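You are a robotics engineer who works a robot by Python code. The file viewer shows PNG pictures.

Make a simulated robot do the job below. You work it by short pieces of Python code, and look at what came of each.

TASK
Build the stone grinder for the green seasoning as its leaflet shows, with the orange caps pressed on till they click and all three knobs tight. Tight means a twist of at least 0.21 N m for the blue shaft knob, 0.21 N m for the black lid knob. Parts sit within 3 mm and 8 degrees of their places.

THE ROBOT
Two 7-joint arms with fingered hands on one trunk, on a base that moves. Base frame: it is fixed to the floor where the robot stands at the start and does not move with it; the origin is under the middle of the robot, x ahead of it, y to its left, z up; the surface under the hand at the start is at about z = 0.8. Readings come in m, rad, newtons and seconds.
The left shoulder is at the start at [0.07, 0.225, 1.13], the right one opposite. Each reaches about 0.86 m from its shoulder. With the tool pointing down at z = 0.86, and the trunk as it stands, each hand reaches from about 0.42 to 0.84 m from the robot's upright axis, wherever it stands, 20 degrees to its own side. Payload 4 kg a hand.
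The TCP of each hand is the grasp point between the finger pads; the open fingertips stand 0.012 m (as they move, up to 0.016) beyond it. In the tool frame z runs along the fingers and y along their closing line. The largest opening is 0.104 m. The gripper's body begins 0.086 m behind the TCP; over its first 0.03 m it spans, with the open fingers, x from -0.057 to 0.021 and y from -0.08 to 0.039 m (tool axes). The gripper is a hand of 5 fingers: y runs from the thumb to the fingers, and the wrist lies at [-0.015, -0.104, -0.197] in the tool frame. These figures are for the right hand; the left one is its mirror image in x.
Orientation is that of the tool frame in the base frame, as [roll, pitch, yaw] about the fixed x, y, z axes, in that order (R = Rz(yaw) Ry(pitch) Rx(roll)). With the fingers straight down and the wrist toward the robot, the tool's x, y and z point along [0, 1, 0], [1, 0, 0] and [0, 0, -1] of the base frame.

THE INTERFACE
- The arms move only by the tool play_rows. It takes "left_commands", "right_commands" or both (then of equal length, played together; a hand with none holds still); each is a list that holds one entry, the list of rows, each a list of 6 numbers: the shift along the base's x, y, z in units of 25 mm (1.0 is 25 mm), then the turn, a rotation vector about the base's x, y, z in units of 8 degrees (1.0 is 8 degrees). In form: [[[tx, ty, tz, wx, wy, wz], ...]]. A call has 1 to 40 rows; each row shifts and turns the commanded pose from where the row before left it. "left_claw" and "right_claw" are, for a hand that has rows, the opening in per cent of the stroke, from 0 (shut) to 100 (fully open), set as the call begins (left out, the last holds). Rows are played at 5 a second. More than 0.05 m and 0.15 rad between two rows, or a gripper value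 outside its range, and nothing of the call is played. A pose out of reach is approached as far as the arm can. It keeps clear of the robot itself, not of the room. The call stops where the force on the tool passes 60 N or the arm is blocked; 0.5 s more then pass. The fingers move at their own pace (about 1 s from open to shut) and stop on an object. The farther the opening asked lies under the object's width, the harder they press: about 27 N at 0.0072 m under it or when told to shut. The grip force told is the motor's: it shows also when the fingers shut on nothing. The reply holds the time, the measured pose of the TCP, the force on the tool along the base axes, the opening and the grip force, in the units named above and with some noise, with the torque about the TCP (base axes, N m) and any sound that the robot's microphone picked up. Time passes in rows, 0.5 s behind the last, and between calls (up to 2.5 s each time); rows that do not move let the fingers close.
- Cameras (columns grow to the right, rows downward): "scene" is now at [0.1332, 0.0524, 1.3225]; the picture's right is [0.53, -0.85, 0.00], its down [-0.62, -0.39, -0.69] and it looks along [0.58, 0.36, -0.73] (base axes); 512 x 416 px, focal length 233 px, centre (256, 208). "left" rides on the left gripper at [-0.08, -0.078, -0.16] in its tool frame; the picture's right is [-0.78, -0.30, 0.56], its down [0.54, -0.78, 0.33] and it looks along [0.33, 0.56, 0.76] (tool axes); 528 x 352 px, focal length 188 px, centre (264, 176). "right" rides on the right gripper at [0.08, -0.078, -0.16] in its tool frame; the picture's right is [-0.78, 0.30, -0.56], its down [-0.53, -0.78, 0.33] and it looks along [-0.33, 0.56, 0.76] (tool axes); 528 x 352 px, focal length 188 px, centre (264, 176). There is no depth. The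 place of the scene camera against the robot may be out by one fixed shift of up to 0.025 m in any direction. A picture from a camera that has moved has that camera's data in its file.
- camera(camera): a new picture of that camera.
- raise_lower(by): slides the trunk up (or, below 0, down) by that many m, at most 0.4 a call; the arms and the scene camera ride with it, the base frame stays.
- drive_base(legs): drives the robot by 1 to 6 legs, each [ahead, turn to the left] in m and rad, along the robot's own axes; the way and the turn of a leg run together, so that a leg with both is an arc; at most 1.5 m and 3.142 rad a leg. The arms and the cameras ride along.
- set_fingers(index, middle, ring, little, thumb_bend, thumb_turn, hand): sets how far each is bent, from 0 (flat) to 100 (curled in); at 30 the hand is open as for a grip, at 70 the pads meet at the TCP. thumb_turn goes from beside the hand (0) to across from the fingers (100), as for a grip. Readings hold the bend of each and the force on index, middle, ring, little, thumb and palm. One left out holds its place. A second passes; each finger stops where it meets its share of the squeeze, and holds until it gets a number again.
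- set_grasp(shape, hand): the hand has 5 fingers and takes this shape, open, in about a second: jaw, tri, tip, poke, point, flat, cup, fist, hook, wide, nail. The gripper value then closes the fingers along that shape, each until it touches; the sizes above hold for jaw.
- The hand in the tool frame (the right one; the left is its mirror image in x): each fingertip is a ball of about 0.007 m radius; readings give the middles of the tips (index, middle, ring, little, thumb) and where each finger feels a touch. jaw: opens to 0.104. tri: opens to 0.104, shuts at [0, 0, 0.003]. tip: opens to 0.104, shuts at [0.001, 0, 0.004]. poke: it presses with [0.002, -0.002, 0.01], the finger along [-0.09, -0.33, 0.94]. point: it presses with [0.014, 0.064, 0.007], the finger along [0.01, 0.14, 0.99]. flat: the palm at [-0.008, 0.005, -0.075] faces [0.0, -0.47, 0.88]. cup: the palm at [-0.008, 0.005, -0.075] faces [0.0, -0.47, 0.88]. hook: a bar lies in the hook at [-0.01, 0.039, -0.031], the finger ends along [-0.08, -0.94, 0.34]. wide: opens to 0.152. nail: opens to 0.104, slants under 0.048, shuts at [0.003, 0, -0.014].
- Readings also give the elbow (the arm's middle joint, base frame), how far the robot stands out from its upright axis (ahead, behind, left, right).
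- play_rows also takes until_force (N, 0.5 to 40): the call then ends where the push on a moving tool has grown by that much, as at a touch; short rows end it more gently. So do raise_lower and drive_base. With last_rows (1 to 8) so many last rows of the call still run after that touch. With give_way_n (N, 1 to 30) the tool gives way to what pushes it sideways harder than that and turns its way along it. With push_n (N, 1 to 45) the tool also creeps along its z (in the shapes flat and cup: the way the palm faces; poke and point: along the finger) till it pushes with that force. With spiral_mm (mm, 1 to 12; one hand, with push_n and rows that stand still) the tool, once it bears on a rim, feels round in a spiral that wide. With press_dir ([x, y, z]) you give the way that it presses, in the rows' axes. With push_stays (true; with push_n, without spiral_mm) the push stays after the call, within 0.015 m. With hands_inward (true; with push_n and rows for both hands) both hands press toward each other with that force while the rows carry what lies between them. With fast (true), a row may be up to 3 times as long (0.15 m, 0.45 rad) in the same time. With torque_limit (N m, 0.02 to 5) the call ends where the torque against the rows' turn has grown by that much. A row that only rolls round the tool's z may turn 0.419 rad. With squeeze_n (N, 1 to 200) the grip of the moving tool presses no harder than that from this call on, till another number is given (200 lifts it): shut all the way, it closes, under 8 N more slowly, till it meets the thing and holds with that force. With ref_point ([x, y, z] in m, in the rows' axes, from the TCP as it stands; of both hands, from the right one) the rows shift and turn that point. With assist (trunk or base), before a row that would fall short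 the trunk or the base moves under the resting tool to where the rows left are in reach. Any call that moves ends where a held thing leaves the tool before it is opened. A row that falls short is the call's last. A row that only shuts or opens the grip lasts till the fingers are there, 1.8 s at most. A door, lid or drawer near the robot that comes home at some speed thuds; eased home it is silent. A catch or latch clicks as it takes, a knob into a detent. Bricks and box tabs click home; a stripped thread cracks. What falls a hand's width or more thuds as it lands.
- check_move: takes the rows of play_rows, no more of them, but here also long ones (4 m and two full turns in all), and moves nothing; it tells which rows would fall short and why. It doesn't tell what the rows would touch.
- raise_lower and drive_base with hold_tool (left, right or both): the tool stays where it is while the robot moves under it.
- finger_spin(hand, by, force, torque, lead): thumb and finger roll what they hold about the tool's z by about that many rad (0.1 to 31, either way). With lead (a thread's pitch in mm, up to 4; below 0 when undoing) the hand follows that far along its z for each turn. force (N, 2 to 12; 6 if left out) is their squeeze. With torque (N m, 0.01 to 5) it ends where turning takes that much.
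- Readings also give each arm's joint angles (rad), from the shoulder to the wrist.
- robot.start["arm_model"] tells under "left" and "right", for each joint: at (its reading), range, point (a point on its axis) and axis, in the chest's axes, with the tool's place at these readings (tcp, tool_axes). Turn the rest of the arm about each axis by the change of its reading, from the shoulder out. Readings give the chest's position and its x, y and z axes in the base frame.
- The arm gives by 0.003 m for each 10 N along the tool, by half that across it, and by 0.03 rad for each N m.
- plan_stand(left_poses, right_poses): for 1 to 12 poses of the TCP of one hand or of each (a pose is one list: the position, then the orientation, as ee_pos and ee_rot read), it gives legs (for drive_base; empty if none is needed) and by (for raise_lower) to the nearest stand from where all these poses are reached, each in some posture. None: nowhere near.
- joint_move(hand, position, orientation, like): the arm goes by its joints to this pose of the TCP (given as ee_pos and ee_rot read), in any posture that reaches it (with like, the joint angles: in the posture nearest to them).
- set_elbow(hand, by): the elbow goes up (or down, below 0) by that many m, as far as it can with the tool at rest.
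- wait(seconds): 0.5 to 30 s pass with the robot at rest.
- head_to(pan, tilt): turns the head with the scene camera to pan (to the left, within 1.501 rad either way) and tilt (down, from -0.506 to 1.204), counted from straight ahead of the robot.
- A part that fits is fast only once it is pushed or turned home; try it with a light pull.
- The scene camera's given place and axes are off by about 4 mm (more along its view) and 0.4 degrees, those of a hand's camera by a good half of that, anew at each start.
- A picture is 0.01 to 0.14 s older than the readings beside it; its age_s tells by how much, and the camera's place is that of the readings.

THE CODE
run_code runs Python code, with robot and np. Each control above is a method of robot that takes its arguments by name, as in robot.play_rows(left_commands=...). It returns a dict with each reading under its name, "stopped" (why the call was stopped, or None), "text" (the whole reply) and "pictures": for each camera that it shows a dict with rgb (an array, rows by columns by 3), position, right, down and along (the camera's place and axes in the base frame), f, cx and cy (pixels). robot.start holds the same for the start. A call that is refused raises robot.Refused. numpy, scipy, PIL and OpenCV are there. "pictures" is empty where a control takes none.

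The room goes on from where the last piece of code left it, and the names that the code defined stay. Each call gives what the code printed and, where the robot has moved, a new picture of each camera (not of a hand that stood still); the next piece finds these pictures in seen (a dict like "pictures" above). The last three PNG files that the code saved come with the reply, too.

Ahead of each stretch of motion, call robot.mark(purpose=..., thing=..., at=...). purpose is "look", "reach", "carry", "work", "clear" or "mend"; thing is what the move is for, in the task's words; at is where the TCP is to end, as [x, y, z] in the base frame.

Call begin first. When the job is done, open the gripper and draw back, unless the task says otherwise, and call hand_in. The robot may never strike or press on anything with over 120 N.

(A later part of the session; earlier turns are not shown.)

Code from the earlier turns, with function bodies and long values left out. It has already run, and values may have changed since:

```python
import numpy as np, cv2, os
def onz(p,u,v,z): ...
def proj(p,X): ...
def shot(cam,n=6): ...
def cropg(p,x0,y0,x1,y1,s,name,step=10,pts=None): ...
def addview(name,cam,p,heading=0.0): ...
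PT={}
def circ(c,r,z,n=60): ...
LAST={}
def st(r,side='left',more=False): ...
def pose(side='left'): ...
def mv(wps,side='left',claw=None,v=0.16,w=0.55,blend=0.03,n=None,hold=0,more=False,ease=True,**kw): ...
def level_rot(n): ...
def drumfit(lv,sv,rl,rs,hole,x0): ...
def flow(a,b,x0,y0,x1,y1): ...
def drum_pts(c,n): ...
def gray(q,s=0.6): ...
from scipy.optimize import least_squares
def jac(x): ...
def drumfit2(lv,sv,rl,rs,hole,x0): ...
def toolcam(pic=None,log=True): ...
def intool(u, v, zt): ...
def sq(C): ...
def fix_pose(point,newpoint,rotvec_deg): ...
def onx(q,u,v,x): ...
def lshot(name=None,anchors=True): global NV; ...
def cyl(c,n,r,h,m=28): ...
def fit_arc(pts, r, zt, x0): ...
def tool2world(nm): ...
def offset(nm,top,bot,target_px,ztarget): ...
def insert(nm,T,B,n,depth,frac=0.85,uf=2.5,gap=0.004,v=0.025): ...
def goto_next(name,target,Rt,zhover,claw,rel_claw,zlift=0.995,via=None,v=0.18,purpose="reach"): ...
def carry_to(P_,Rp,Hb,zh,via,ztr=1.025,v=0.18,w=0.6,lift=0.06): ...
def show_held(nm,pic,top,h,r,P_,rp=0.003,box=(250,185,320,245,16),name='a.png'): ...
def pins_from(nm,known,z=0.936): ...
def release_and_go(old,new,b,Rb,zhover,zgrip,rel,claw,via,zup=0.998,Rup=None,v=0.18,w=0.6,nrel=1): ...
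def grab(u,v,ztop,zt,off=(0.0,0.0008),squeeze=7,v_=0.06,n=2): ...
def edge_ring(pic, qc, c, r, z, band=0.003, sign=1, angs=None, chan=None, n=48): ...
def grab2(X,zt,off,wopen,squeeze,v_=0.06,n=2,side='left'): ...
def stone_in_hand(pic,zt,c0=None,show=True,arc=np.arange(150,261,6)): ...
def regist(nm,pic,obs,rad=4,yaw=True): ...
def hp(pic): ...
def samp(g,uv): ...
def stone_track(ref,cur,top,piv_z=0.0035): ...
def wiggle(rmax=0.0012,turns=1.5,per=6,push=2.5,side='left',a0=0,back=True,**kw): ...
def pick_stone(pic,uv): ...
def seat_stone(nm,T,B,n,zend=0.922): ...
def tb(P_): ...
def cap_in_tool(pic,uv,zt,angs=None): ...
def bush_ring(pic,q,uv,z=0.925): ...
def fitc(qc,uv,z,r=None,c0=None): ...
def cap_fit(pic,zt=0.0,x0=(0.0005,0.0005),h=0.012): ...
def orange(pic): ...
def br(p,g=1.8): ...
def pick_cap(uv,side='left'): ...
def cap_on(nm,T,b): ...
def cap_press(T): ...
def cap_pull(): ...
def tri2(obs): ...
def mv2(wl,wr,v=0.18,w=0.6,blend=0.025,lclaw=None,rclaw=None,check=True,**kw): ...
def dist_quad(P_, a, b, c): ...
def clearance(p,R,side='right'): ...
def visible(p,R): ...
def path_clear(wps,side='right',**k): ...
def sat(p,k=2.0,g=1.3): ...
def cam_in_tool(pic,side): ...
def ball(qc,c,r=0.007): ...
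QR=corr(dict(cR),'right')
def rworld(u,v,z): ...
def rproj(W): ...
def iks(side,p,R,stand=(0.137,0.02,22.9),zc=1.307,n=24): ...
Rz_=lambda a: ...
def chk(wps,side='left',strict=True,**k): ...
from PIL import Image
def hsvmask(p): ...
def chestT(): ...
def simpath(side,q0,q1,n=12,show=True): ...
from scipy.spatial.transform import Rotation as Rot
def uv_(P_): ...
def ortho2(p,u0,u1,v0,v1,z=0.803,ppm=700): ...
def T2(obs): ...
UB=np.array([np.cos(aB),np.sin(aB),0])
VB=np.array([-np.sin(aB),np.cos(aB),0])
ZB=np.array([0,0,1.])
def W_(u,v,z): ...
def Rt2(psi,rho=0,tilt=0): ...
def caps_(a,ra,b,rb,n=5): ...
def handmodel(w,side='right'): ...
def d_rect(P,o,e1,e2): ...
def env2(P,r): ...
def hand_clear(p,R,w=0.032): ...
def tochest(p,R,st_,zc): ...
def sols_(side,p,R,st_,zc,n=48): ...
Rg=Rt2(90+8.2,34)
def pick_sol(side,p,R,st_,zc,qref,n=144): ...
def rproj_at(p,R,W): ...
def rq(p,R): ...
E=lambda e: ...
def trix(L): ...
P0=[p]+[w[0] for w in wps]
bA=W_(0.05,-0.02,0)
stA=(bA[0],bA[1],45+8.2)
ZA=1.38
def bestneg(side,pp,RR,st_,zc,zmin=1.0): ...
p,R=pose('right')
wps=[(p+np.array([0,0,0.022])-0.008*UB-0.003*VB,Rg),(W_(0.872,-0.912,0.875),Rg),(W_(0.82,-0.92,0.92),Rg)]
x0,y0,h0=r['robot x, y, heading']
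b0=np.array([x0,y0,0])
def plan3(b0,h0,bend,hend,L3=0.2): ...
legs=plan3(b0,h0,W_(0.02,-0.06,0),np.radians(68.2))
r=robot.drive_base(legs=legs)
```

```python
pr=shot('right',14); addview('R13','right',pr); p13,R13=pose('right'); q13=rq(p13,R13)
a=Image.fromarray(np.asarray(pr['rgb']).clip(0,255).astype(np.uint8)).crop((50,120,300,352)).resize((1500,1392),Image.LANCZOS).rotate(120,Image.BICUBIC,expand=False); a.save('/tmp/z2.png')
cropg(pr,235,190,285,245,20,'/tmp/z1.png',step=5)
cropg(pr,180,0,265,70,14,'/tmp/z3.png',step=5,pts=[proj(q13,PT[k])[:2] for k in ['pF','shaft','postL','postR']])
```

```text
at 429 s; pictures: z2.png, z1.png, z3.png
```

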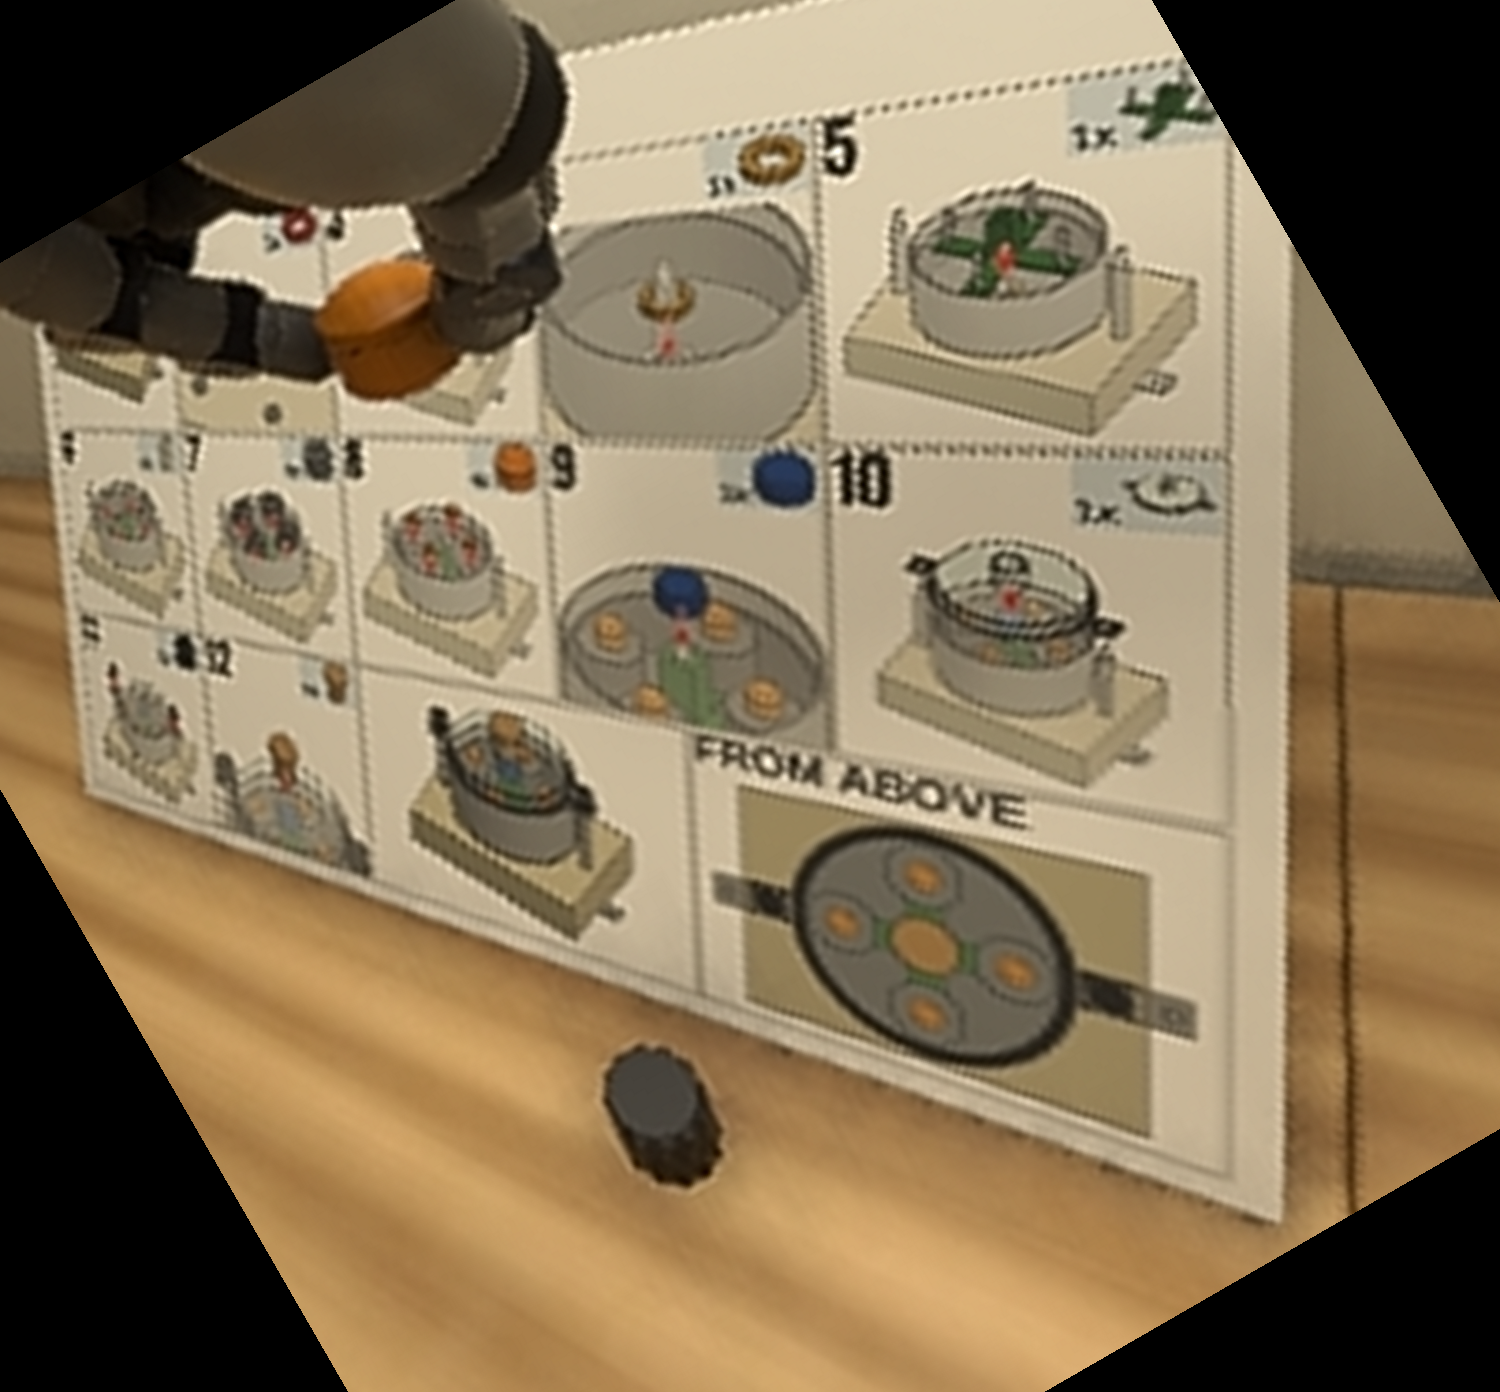

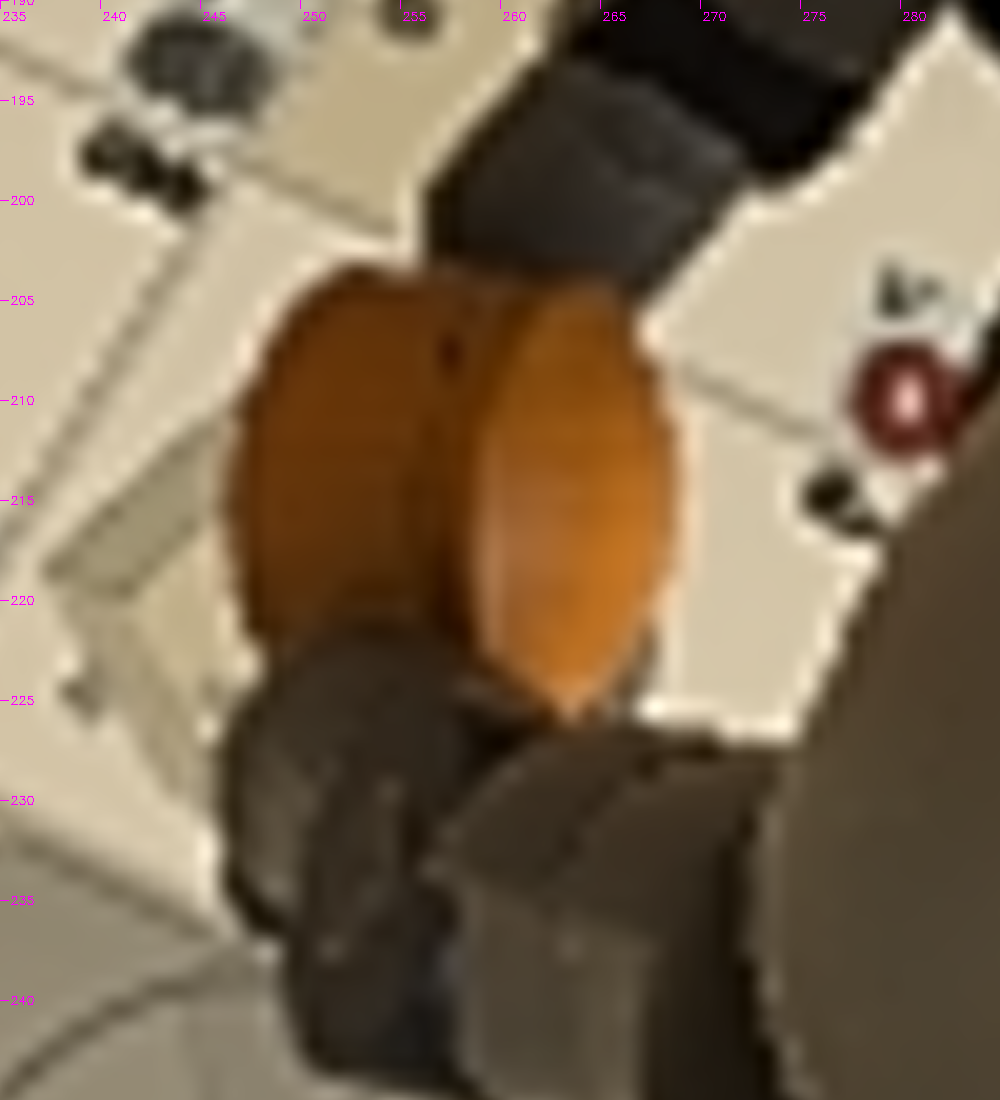

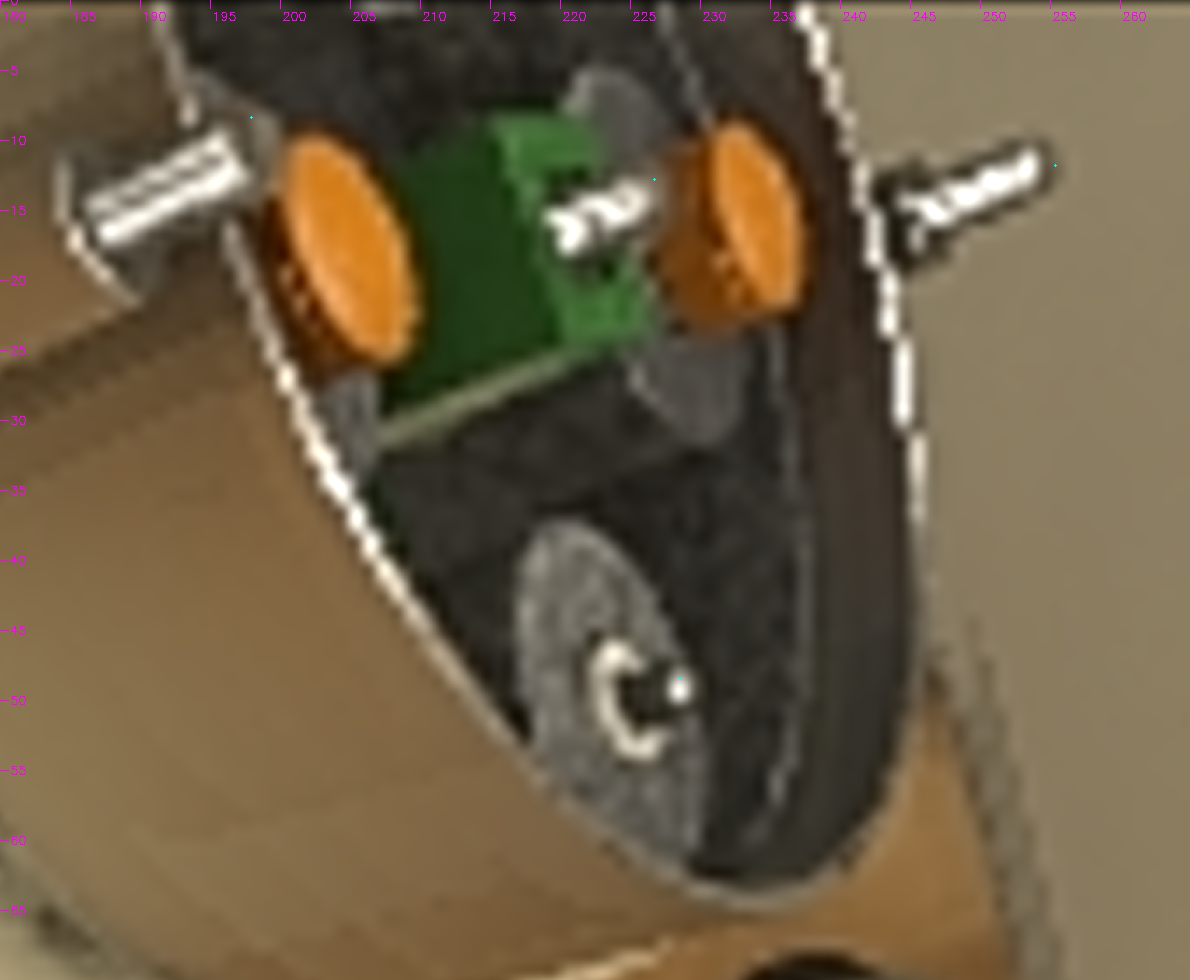

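```python
qT_=dict(QR)
def curve_res(q,c,n,r,uv):
    n=n/np.linalg.norm(n); a=np.cross(n,[0.3,0.9,0.1]); a/=np.linalg.norm(a); b=np.cross(n,a)
    th=np.linspace(0,2*np.pi,720,endpoint=False); P_=c+r*(np.cos(th)[:,None]*a+np.sin(th)[:,None]*b)
    D=P_-q['position']; z=D@q['along']; U=np.stack([q['cx']+q['f']*(D@q['right'])/z,q['cy']+q['f']*(D@q['down'])/z],1)
    cen=U.mean(0); out=[]
    for w in uv:
        d=np.linalg.norm(U-w,axis=1); i=d.argmin(); t=U[(i+1)%720]-U[i-1]; nn=np.array([t[1],-t[0]])/np.linalg.norm(t)
        if nn@(U[i]-cen)<0: nn=-nn
        out.append(nn@(w-U[i]))
    return np.array(out)
dome=np.array([(590,288),(545,305),(505,370),(482,450),(472,540),(478,620),(500,675),(565,715),(610,690),(650,625),(672,550),(682,480),(675,420),(650,350),(625,305)])/20+[235,190]
bot=np.array([(360,263),(320,275),(285,315),(255,375),(232,445),(222,520),(228,590),(247,645)])/20+[235,190]
n0=Rg.T@np.array([0,0,1.])
e1=np.cross(n0,[0,1,0]); e1/=np.linalg.norm(e1); e2=np.cross(n0,e1)
ballmid=np.array([0.0002,-0.0015,0.0027])
def capres(x,dome=dome,bot=bot,h=0.012):
    T=x[:3]; n=n0+x[3]*e1+x[4]*e2; n/=np.linalg.norm(n)
    d=ballmid-T; off=d-(d@n)*n
    return np.concatenate([curve_res(qT_,T,n,0.0105,dome)/0.3,curve_res(qT_,T-h*n,n,0.0109,bot)/0.3,[off@e1/0.002,off@e2/0.001,x[3]/0.1,x[4]/0.1]])
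s=least_squares(capres,np.r_[ballmid+0.003*n0,0,0],x_scale=[1e-3]*3+[0.05]*2,diff_step=None)
x=s.x; Tc=x[:3]; nc=n0+x[3]*e1+x[4]*e2; nc/=np.linalg.norm(nc)
print('T',Tc,'n',nc,'lean deg',np.degrees(x[3:]),'rms',np.sqrt(np.mean(s.fun[:-4]**2))*0.3, s.fun[-4:])
print('ball depth below top',(Tc-ballmid)@nc, 'world n',R13@nc)
J=s.jac; print('sd',np.sqrt(np.diag(np.linalg.inv(J.T@J))))
```

```text
T [ 0.0004 -0.0038 -0.005 ] n [-0.5346  0.0075 -0.8451] lean deg [ 1.685  -0.4298] rms 0.38866568722805 [-2.1532 -2.3254  0.2941 -0.075 ]
ball depth below top 0.006414661780412442 world n [-0.0323 -0.0026  0.9995]
sd [0.0004 0.0004 0.0009 0.0124 0.0143]
at 429 s; pictures: none, as the robot has not moved
```

```python
def capres(x,dome=dome,bot=bot,h=0.012):
    T=x[:3]; n=n0+x[3]*e1+x[4]*e2; n/=np.linalg.norm(n)
    d=ballmid-T; off=d-(d@n)*n
    return np.concatenate([curve_res(qT_,T,n,0.0105*(1+x[5]),dome)/0.3,curve_res(qT_,T-h*(1+x[5])*n,n,0.0109*(1+x[5]),bot)/0.3,[off@e1/0.0015,off@e2/0.0005,x[3]/0.1,x[4]/0.1,x[5]/0.05]])
s=least_squares(capres,np.r_[ballmid+0.003*n0,0,0,0],x_scale=[1e-3]*3+[0.05]*3)
x=s.x; Tc=x[:3]; nc=n0+x[3]*e1+x[4]*e2; nc/=np.linalg.norm(nc); Bc=Tc-0.012*(1+x[5])*nc
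print('T',Tc,'B',Bc,'n',nc,np.degrees(x[3:5]),x[5],s.fun[-5:],(Tc-ballmid)@nc)
RF=Rt2(104,34); nw=RF@nc; ax=np.cross(nw,[0,0,1]); RF=Rot.from_rotvec(ax*0.8).as_matrix()@RF
pinF=np.array([0.5085,0.3975,0.936])
hF=pinF+np.array([0,0,0.024])-RF@Bc
p,R=pose('right')
wps=[(hF+np.array([0.03,-0.04,0.04]),RF),(hF,RF)]
chk(wps,'right',v=0.16,blend=0.03)
r=mv(wps,'right',v=0.16,blend=0.03,more=True)
pr=shot('right',14); addview('R14','right',pr); p14,R14=pose('right'); q14=rq(p14,R14)
cropg(pr,205,180,285,250,15,'/tmp/z1.png',step=5,pts=[proj(q14,P_)[:2] for P_ in np.vstack([pinF,circ(pinF[:2],0.008,0.925,16)])])
```

```text
T [-0.0021 -0.0016 -0.0004] B [ 0.0047 -0.0018  0.0102] n [-0.5453  0.0168 -0.8381] [ 0.9516 -0.9617] 0.049839464608072266 [ 0.1886 -0.2633  0.1661 -0.1678  0.9968] 0.0038684909451190638
14 rows; every row is in reach
t 432.6 stop None pos [0.5057, 0.399, 0.9708] rot [3.123, 0.583, -2.903] F [-0.6, 0.9, -0.9] T [-0.01, 0.02, -0.04] w 0.019 gf 7.3 ff [5.6, 0.1, 0.0, 0.0, 5.5, 0.0]
    right_touch : [[-0.0004, 0.0087, 0.0032], None, None, None, [0.0006, -0.0126, 0.001]]
    right joints allow a turn about the tool's z of : [0.873, -3.142]
   q [0.278, 0.428, -0.309, 1.656, 0.195, -0.983, -0.428] elbow [0.4143, -0.0325, 1.094] chest [0.0229, -0.0648, 1.3798] 
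   bend [65.0, 100.0, 100.0, 100.0, 61.0, 100.0] tips [[0.0011, 0.0142, 0.005], [-0.008, -0.0033, -0.059], [-0.0247, -0.0043, -0.0666], [-0.0371, -0.0052, -0.0715], [0.0012, -0.0171, 0.002]]
   err mm [-0.8  0.3 -0.3] deg [ 0.16 -0.13  0.26]
at 433 s; pictures: scene, right, z1.png
```

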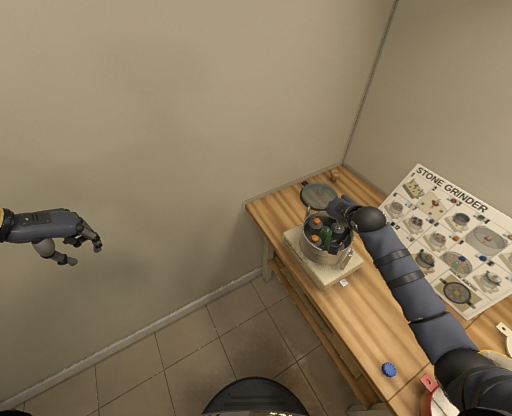

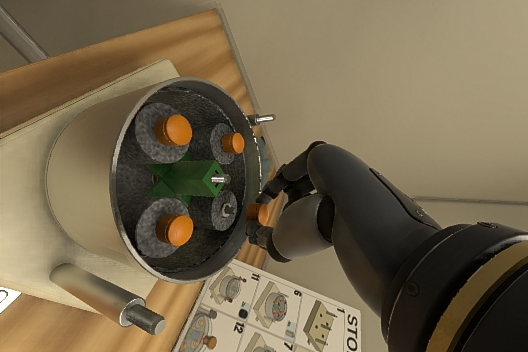

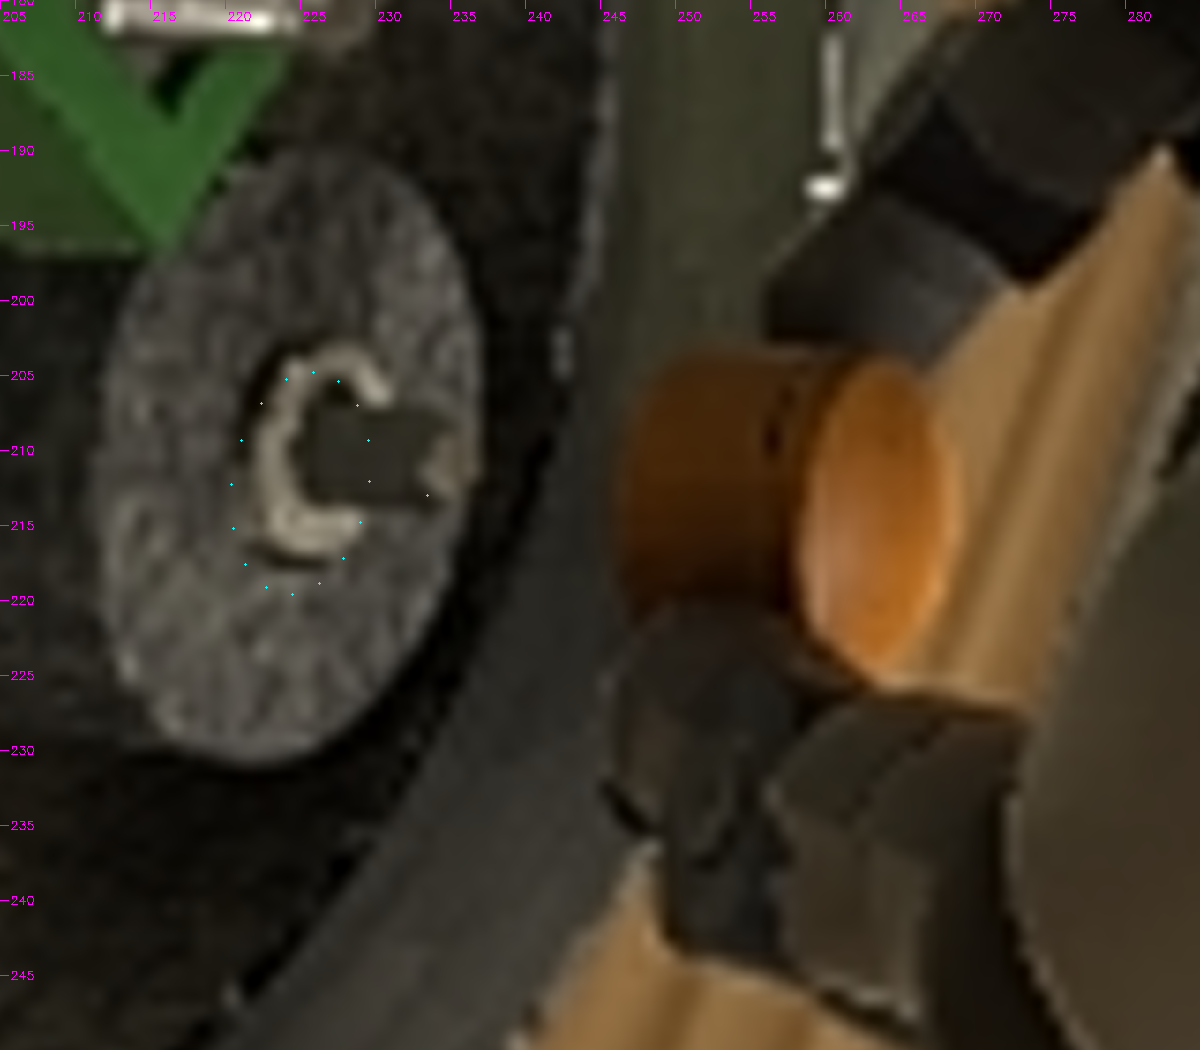

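```python
cropg(pr,100,95,290,345,5,'/tmp/z1.png',step=10,pts=[proj(q14,P_)[:2] for P_ in [PT['shaft'],PT['postL'],PT['postR']]+[np.r_[PT[k][:2],0.943] for k in ['pR','pN','pL']]+list(circ(PT['shaft'][:2],0.082,0.9455,48))])
print('pin',onz(q14,234.6,210.6,0.936),'bush',onz(q14,226.4,210.2,0.925))
print(trix([(q13,228.4,49.2),(q14,234.6,210.6)]),trix([(q13,224.7,49.8),(q14,226.4,210.2)]))
print('cap bottom',p14+R14@Bc,'top',p14+R14@Tc,'n',R14@nc)
```

```text
pin [0.5078 0.4005 0.936 ] bush [0.5082 0.4003 0.925 ]
(array([0.5092, 0.4014, 0.9337]), [array([0.46, 0.05]), array([-0.86,  0.12])]) (array([0.5082, 0.4001, 0.9247]), [array([0.16, 0.03]), array([-0.3 ,  0.04])])
cap bottom [0.5077 0.3979 0.9597] top [0.5076 0.3978 0.9723] n [-0.0064 -0.0003  1.    ]
at 433 s; pictures: z1.png
```

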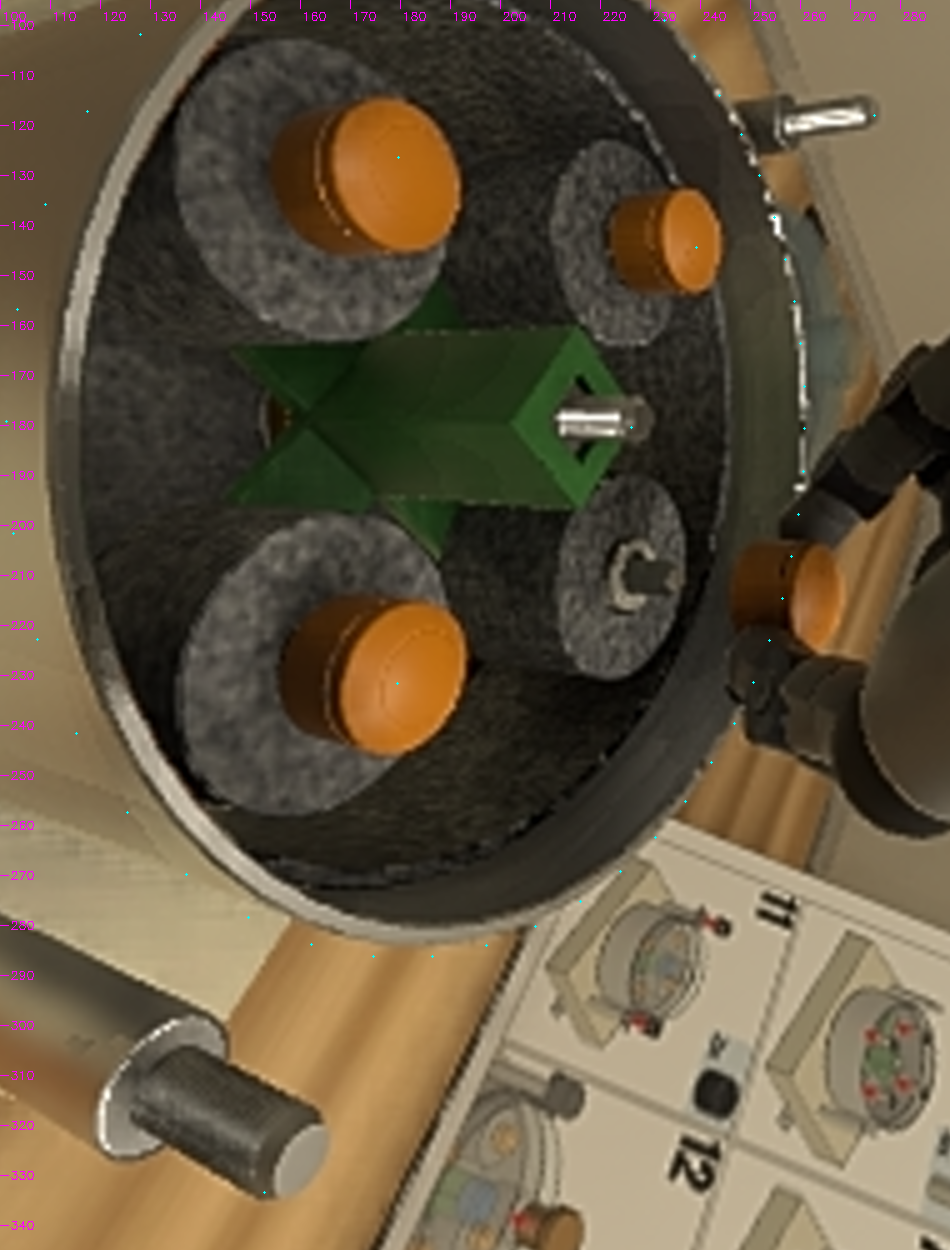

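```python
S0=PT['shaft']
lm=[(PT['shaft'],(227.2,179.0)),(PT['postL'],(273.8,117.5)),(PT['postR'],(160,327.2)),
    (np.r_[PT['pN'][:2],0.9425],(179.5,130.2)),(np.r_[PT['pR'][:2],0.9425],(180.5,230.8)),(np.r_[PT['pL'][:2],0.9425],(238.2,143.3)),
    (np.r_[PT['pF'][:2],0.936],(234.6,210.6)),(np.r_[PT['pF'][:2],0.925],(226.4,210.2)),(np.r_[PT['postR'][:2],0.948],(132.5,312.3))]
rim=np.array([(48,400),(62,270),(100,160),(165,60),(60,540),(100,680),(170,815),(280,915),(400,945),(520,925),(620,865),(700,770),(805,430),(790,280),(750,140),(700,45)])/5+[100,95]
def mkq(q,x):
    Rr=Rot.from_rotvec(x[3:6]).as_matrix()
    return dict(f=q['f']*(1+x[6]),cx=q['cx'],cy=q['cy'],position=q['position']+x[:3],right=Rr@q['right'],down=Rr@q['down'],along=Rr@q['along'])
def pres(x,sf=0.01):
    q=mkq(q14,x); r=[(np.array(proj(q,P_)[:2])-uv)/0.8 for P_,uv in lm]
    return np.concatenate(r+[curve_res(q,np.array([S0[0]+x[7],S0[1]+x[8],0.9455]),np.array([0,0,1.]),0.082,rim)/0.8,[x[6]/sf,x[7]/0.001,x[8]/0.001]])
for sf in [1e-4,0.02]:
    s=least_squares(pres,np.zeros(9),x_scale=[1e-3]*3+[0.01]*4+[1e-3]*2,args=(sf,)); x=s.x
    print(np.round(x[:3]*1000,1),np.round(np.degrees(x[3:6]),2),round(x[6],4),np.round(x[7:]*1000,1)); print(np.round(s.fun[:18]*0.8,1),np.round(s.fun[18:-3]*0.8,1))
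    qq=mkq(q14,x); print('cam in tool',np.round(R14.T@(qq['position']-p14),4),np.round(R14.T@qq['along'],3),np.round(R14.T@qq['right'],3))
print('left cam',{k:np.round(v,4) for k,v in toolcam(log=False).items() if k!='rgb'})
print('given',{k:np.round(v,4) for k,v in pr.items() if k in('position','f','cx','cy')},np.round(R14.T@(np.array(pr['position'])-p14),4),np.round(R14.T@np.array(pr['along']),3))
```

```text
[-4.3 -0.4  1.7] [-0.3  -0.42 -1.18] 0.0 [1.1 0.3]
[-0.3  0.9  0.8 -0.4 -1.3  0.1  0.9 -2.3  0.8 -0.6  0.9  0.4 -0.7  0.5 -0.6  0.   2.1  1.6] [-0.3  0.8  0.9  0.1 -1.4 -1.7  0.1  1.7  1.   0.6  0.4 -0.5 -0.2 -0.5  0.8  2.2]
cam in tool [ 0.0801 -0.0751 -0.1568] [-0.35   0.538  0.767] [-0.775  0.293 -0.56 ]
[-5.5 -1.7  2.7] [-0.4  -0.42 -1.15] 0.0181 [0.8 0.3]
[-0.5  1.   1.  -0.8 -1.2 -0.3  0.7 -2.3  0.5 -0.4  0.8  0.3 -0.9  0.9 -0.9  0.4  2.2  1.4] [-0.2  0.8  0.9 -0.1 -1.2 -1.6  0.1  1.6  0.8  0.5  0.2 -0.6 -0.2 -0.5  0.6  1.9]
cam in tool [ 0.0808 -0.076  -0.1585] [-0.349  0.538  0.767] [-0.775  0.295 -0.559]
left cam {'position': array([-0.0793, -0.0748, -0.1553]), 'right': array([-0.7736, -0.2961,  0.5602]), 'down': array([ 0.5362, -0.7769,  0.3298]), 'along': array([0.3375, 0.5556, 0.7599]), 'f': np.float64(187.6), 'cx': np.int64(264), 'cy': np.int64(176)}
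given {'position': array([0.3748, 0.2862, 1.0578]), 'f': np.float64(187.6), 'cx': np.float64(264.0), 'cy': np.float64(176.0)} [ 0.0805 -0.0757 -0.1588] [-0.335  0.555  0.762]
at 433 s; pictures: none, as the robot has not moved
```

```python
cropg(pr,240,197,275,232,28,'/tmp/z1.png',step=5)
def q2tool(q,p,R): return dict(f=q['f'],cx=q['cx'],cy=q['cy'],position=R.T@(q['position']-p),right=R.T@q['right'],down=R.T@q['down'],along=R.T@q['along'])
s=least_squares(pres,np.zeros(9),x_scale=[1e-3]*3+[0.01]*4+[1e-3]*2,args=(1e-4,)); qq=mkq(q14,s.x)
QR2=q2tool(qq,p14,R14)
for nm,qt,qw in [('old',QR,q14),('new',QR2,qq)]:
    qT_=qt
    s=least_squares(capres,np.r_[ballmid+0.003*n0,0,0,0],x_scale=[1e-3]*3+[0.05]*3); x=s.x
    T=x[:3]; n=n0+x[3]*e1+x[4]*e2; n/=np.linalg.norm(n); B=T-0.012*(1+x[5])*n
    Bw=p14+R14@B; pin=(onz(qw,234.6,210.6,0.936)+onz(qw,226.4,210.2,0.925))/2
    print(nm,np.round(T,4),round(x[5],3),'ball below top',round((T-ballmid)@n,4),'Bw',np.round(Bw,4),'n',np.round(R14@n,3),'pin',np.round(pin,4),'d',np.round((pin-Bw)[:2]*1000,1))
    print('   tips px',[np.round(proj(qt,t)[:2],1) for t in np.array(LAST['right_fingertips'])[[0,4]]])
```

```text
old [-0.0021 -0.0016 -0.0004] 0.05 ball below top 0.0039 Bw [0.5077 0.3979 0.9597] n [-0.006 -0.     1.   ] pin [0.508  0.4004 0.9305] d [0.3 2.5]
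   tips px [array([263. , 201.4]), array([254.6, 228.7])]
new [-0.0041 -0.0022  0.0016] 0.082 ball below top 0.0032 Bw [0.5106 0.3978 0.9586] n [-0.015  0.004  1.   ] pin [0.5092 0.3984 0.9305] d [-1.5  0.6]
   tips px [array([262.9, 199.7]), array([254.7, 226.6])]
at 433 s; pictures: z1.png
```

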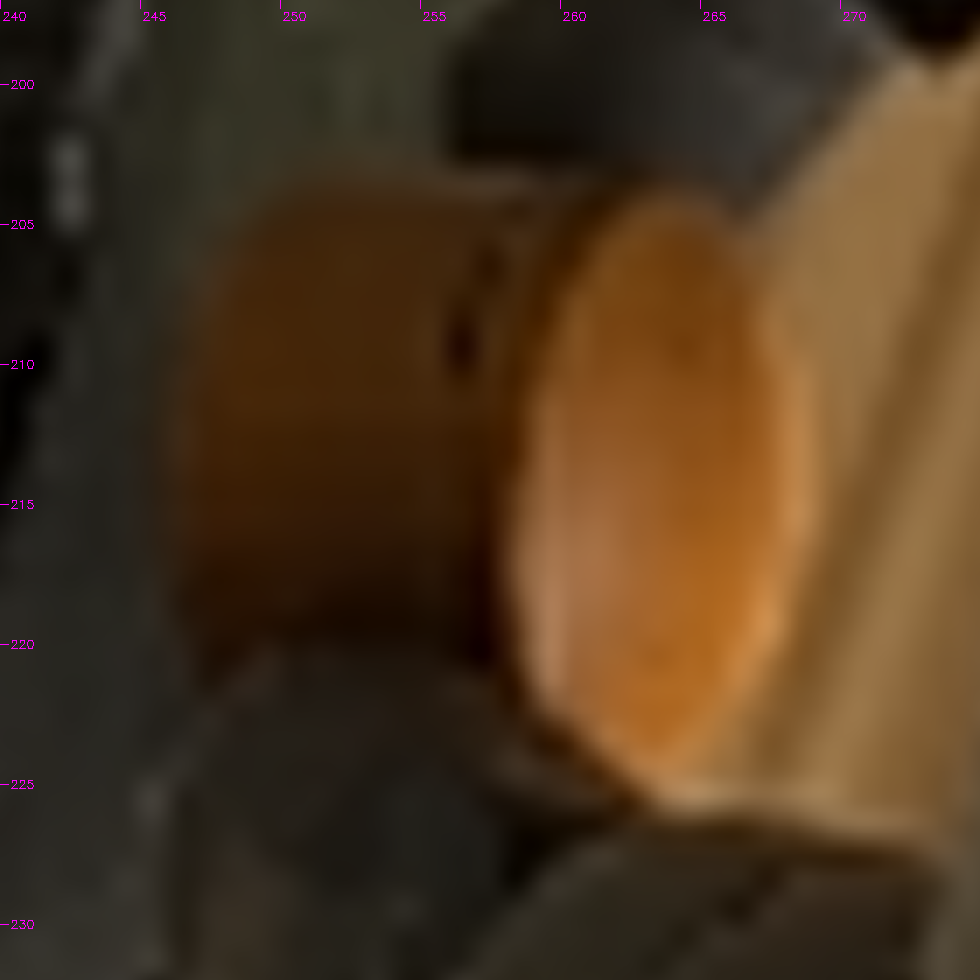

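```python
d=np.array([-0.0005,0.0015,0])
p0_=p14+d
r=mv([(p0_+np.array([0,0,-0.017]),RF)],'right',v=0.05,blend=0.002)
r=mv([(p0_+np.array([0,0,-0.0325]),RF)],'right',v=0.015,ease=False,blend=0.001,until_force=2.5,more=True)
pr=shot('right',14); addview('R15','right',pr); p15,R15=pose('right')
print('cap bottom z',(p15+R15@Bc)[2])
cropg(pr,225,185,285,240,18,'/tmp/z1.png',step=5)
```

```text
t 433.7 stop None pos [0.5056, 0.4015, 0.9551] rot [3.126, 0.57, -2.91] F [-0.7, -0.2, 0.1] T [0.0, -0.01, 0.03] w 0.019 gf 6.9 ff [5.6, 0.0, 0.0, 0.0, 5.5, 0.1]
    right_touch : [[0.0003, 0.0093, 0.0028], None, None, None, [0.0006, -0.0117, 0.0011]]
    right joints allow a turn about the tool's z of : [0.873, -3.142]
   err mm [0.4 1.  1.3] deg [-0.15  0.56 -0.24]
t 435.1 stop stopped in row 4 (right hand): the force on the tool changed by as much as was asked; the commanded pose now lies on the row's line, as far along as the tool got pos [0.5055, 0.3992, 0.9485] rot [3.13, 0.58, -2.909] F [-0.8, 0.4, 0.0] T [-0.04, 0.01, -0.02] w 0.0191 gf 7.3 ff [5.9, 0.0, 0.1, 0.0, 5.6, 0.1]
    right_touch : [[0.0001, 0.0091, 0.003], None, None, None, [-0.0002, -0.0121, 0.001]]
    right joints allow a turn about the tool's z of : [0.873, -3.142]
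    stopped in row 4 (right hand) : the force on the tool changed by as much as was asked; the commanded pose now lies on the row's line, as far along as the tool got
   q [0.267, 0.41, -0.318, 1.6, 0.169, -0.929, -0.419] elbow [0.4102, -0.0341, 1.0874] chest [0.0227, -0.0649, 1.3797] 
   bend [65.0, 100.0, 100.0, 100.0, 62.0, 100.0] tips [[0.0011, 0.0142, 0.005], [-0.008, -0.0033, -0.059], [-0.0247, -0.0043, -0.0666], [-0.0371, -0.0052, -0.0715], [0.0006, -0.0169, 0.002]]
   err mm [ 0.3 -1.3 10.2] deg [-0.21 -0.05 -0.3 ]
cap bottom z 0.9373900798023596
at 435 s; pictures: scene, right, z1.png
```

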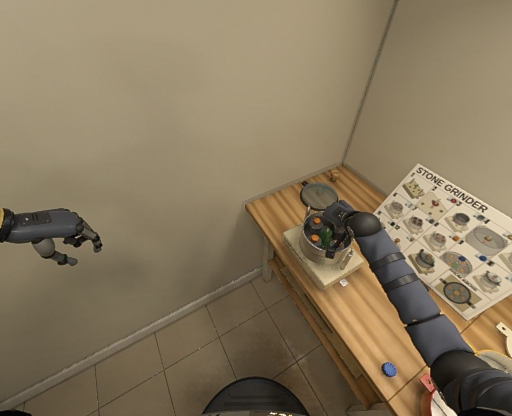

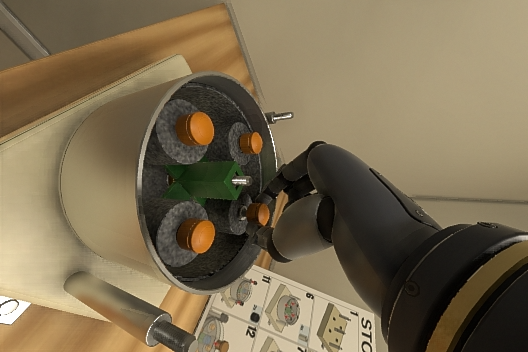

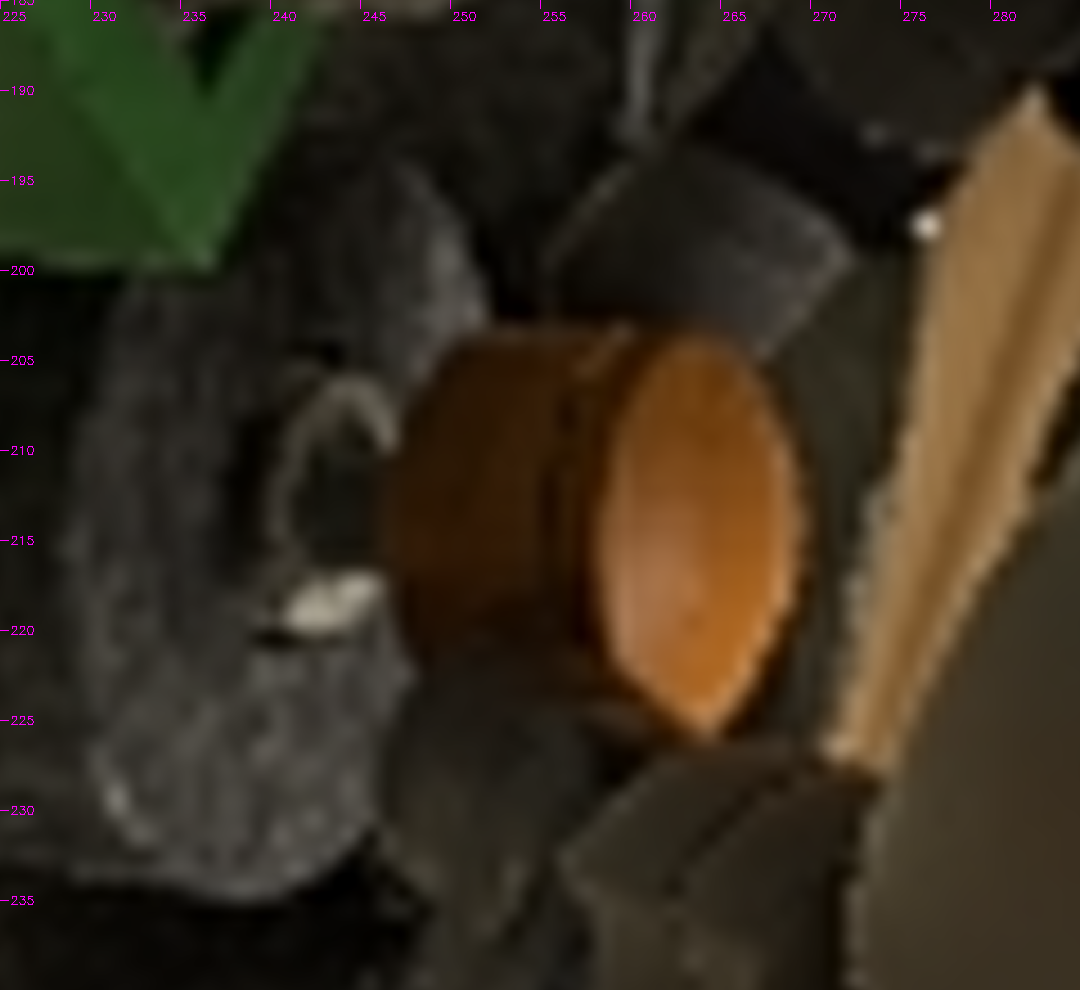

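```python
def rq2(p,R,Q): return dict(f=Q['f'],cx=Q['cx'],cy=Q['cy'],position=p+R@Q['position'],right=R@Q['right'],down=R@Q['down'],along=R@Q['along'])
ring=np.array([(345,372),(305,392),(280,445),(268,510),(272,580),(290,622),(325,635),(362,612),(378,395),(395,430)])/18+[225,185]
stone=np.array([(405,160),(445,195),(478,265),(68,540),(72,640),(92,760),(130,845),(200,893),(255,900),(320,868),(365,815),(85,400),(115,300)])/18+[225,185]
dome2=np.array([(690,333),(645,360),(615,430),(598,520),(602,610),(625,685),(705,738),(745,700),(785,620),(803,530),(797,450),(768,380),(735,343)])/18+[225,185]
bot2=np.array([(490,325),(450,345),(418,395),(395,460),(385,530),(392,605),(412,665)])/18+[225,185]
for nm,Q in [('old',QR),('new',QR2)]:
    q=rq2(p15,R15,Q); qT_=Q
    s=least_squares(lambda x:capres(x,dome2,bot2),np.r_[ballmid+0.003*n0,0,0,0],x_scale=[1e-3]*3+[0.05]*3); x=s.x
    T=x[:3]; n=n0+x[3]*e1+x[4]*e2; n/=np.linalg.norm(n); B=T-0.012*(1+x[5])*n; Bw=p15+R15@B
    for gap in [0,0.001]:
        zr=Bw[2]-gap-0.011
        s2=least_squares(lambda y:curve_res(q,np.array([y[0],y[1],zr]),ZB,y[2],ring),[0.508,0.399,0.008],x_scale=1e-3)
        print(nm,gap,'Bw',np.round(Bw,4),'n',np.round(R15@n,3),'ring',np.round(s2.x,4),'d mm',np.round((s2.x[:2]-Bw[:2])*1000,1), 'Bpx',np.round(proj(q,Bw)[:2],1))
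```

```text
old 0 Bw [0.5073 0.398  0.938 ] n [-0.077 -0.     0.997] ring [0.5068 0.3977 0.0073] d mm [-0.5 -0.3] Bpx [253.1 214.1]
old 0.001 Bw [0.5073 0.398  0.938 ] n [-0.077 -0.     0.997] ring [0.508  0.3987 0.0074] d mm [0.7 0.7] Bpx [253.1 214.1]
new 0 Bw [0.5102 0.398  0.937 ] n [-0.085  0.005  0.996] ring [0.5093 0.3972 0.0076] d mm [-0.9 -0.8] Bpx [253.2 214. ]
new 0.001 Bw [0.5102 0.398  0.937 ] n [-0.085  0.005  0.996] ring [0.5106 0.3982 0.0076] d mm [0.4 0.2] Bpx [253.2 214. ]
at 435 s; pictures: none, as the robot has not moved
```

```python
robot.mark(purpose="work", thing="fourth orange cap onto its pin", at=[0.5057,0.3995,0.943])
r=robot.play_rows(right_commands=[[[0]*6]*2],push_n=3.5,spiral_mm=2.5,press_dir=[0,0,-1]); st(r,'right',True)
pr=shot('right',14); addview('R16','right',pr); p16,R16=pose('right')
print('cap bottom z',(p16+R16@Bc)[2])
cropg(pr,225,185,285,240,18,'/tmp/z1.png',step=5)
```

```text
t 446.7 stop stopped in row 2 (right hand): it sank and bears again, or is held from two sides; the commanded pose is now the measured one pos [0.5034, 0.4024, 0.942] rot [3.141, 0.584, -2.901] F [0.7, 0.0, 2.1] T [-0.01, -0.01, 0.02] w 0.0168 gf 7.2 ff [5.3, 0.0, 0.0, 0.0, 5.8, 0.1]
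    left_mean force : [0.02, -0.05, 0.01]
    right_mean force : [-0.29, -0.32, 1.93]
    right_touch : [[0.0, 0.009, 0.0037], None, None, None, [0.0006, -0.0121, 0.0016]]
    right joints allow a turn about the tool's z of : [0.873, -3.142]
    the right tool went since the first touch : [-0.0015, 0.002, -0.0066]
    stopped in row 2 (right hand) : it sank and bears again, or is held from two sides; the commanded pose is now the measured one
   q [0.272, 0.4, -0.33, 1.576, 0.15, -0.918, -0.415] elbow [0.4096, -0.032, 1.0882] chest [0.0228, -0.065, 1.3797] 
   bend [64.0, 100.0, 100.0, 100.0, 62.0, 100.0] tips [[0.0002, 0.0136, 0.0039], [-0.008, -0.0023, -0.0596], [-0.025, -0.0041, -0.0653], [-0.0374, -0.0063, -0.0697], [0.0006, -0.0169, 0.002]]
cap bottom z 0.9309124537739614
at 447 s; pictures: scene, right, z1.png
```

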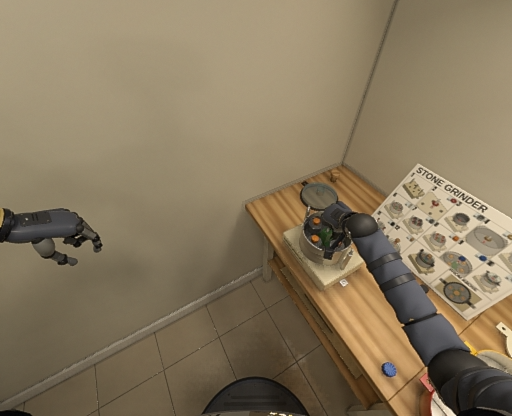

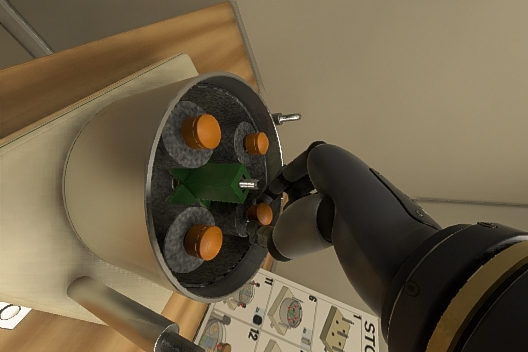

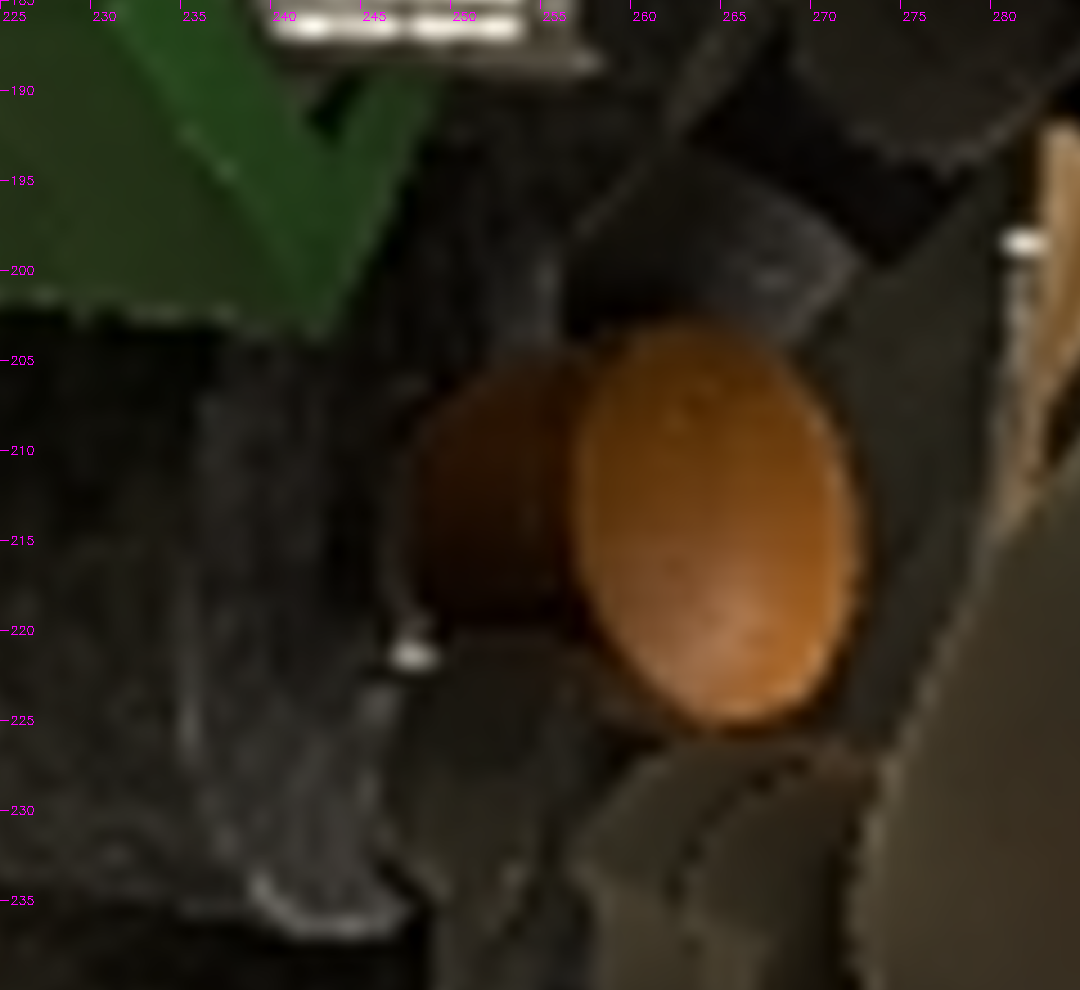

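```python
a=np.asarray(pr['rgb']).astype(float); pb=dict(pr); pb['rgb']=(255*(a/255)**0.55).clip(0,255).astype(np.uint8)
cropg(pb,228,190,280,242,20,'/tmp/z1.png',step=5)
dome3=np.array([(685,318),(635,335),(595,385),(574,470),(578,560),(605,640),(660,702),(740,728),(800,700),(845,630),(862,540),(852,460),(815,385),(755,333)])/18+[225,185]
bot3=np.array([(520,358),(475,372),(435,410),(410,470),(405,540),(420,600)])/18+[225,185]
def capres2(x,dome,bot,sc):
    T=x[:3]; n=n0+x[3]*e1+x[4]*e2; n/=np.linalg.norm(n); d=ballmid-T; off=d-(d@n)*n
    return np.concatenate([curve_res(qT_,T,n,0.0105*(1+sc),dome)/0.3,curve_res(qT_,T-0.012*(1+sc)*n,n,0.0109*(1+sc),bot)/0.3,[np.linalg.norm(off)/0.003]])
for nm,Q,sc in [('old',QR,0.05),('new',QR2,0.082)]:
    qT_=Q; q=rq2(p16,R16,Q)
    s=least_squares(capres2,np.r_[Tc,0.2,0],x_scale=[1e-3]*3+[0.05]*2,args=(dome3,bot3,sc)); x=s.x
    T=x[:3]; n=n0+x[3]*e1+x[4]*e2; n/=np.linalg.norm(n); B=T-0.012*(1+sc)*n
    print(nm,'T',np.round(T,4),'Tw',np.round(p16+R16@T,4),'Bw',np.round(p16+R16@B,4),'n',np.round(R16@n,3),'rms',np.sqrt(np.mean(s.fun**2))*0.3)
    print('   shaft',onz(q,255.5,185,0.955),'bush glint',onz(q,248,221.3,0.925))
q=rq2(p15,R15,QR2); print(onz(q,242.5,219,0.925))
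```

```text
old T [-0.0015 -0.0009 -0.0032] Tw [0.5031 0.4014 0.9455] Bw [0.508  0.4021 0.9339] n [-0.389 -0.052  0.92 ] rms 0.1719313195045551
   shaft [0.4578 0.3903 0.955 ] bush glint [0.5124 0.3969 0.925 ]
new T [-0.0032 -0.0018 -0.0017] Tw [0.5055 0.4011 0.9452] Bw [0.5106 0.4016 0.9333] n [-0.397 -0.038  0.917] rms 0.18065603272326627
   shaft [0.4581 0.3902 0.955 ] bush glint [0.5139 0.3953 0.925 ]
[0.5139 0.3927 0.925 ]
at 447 s; pictures: z1.png
```

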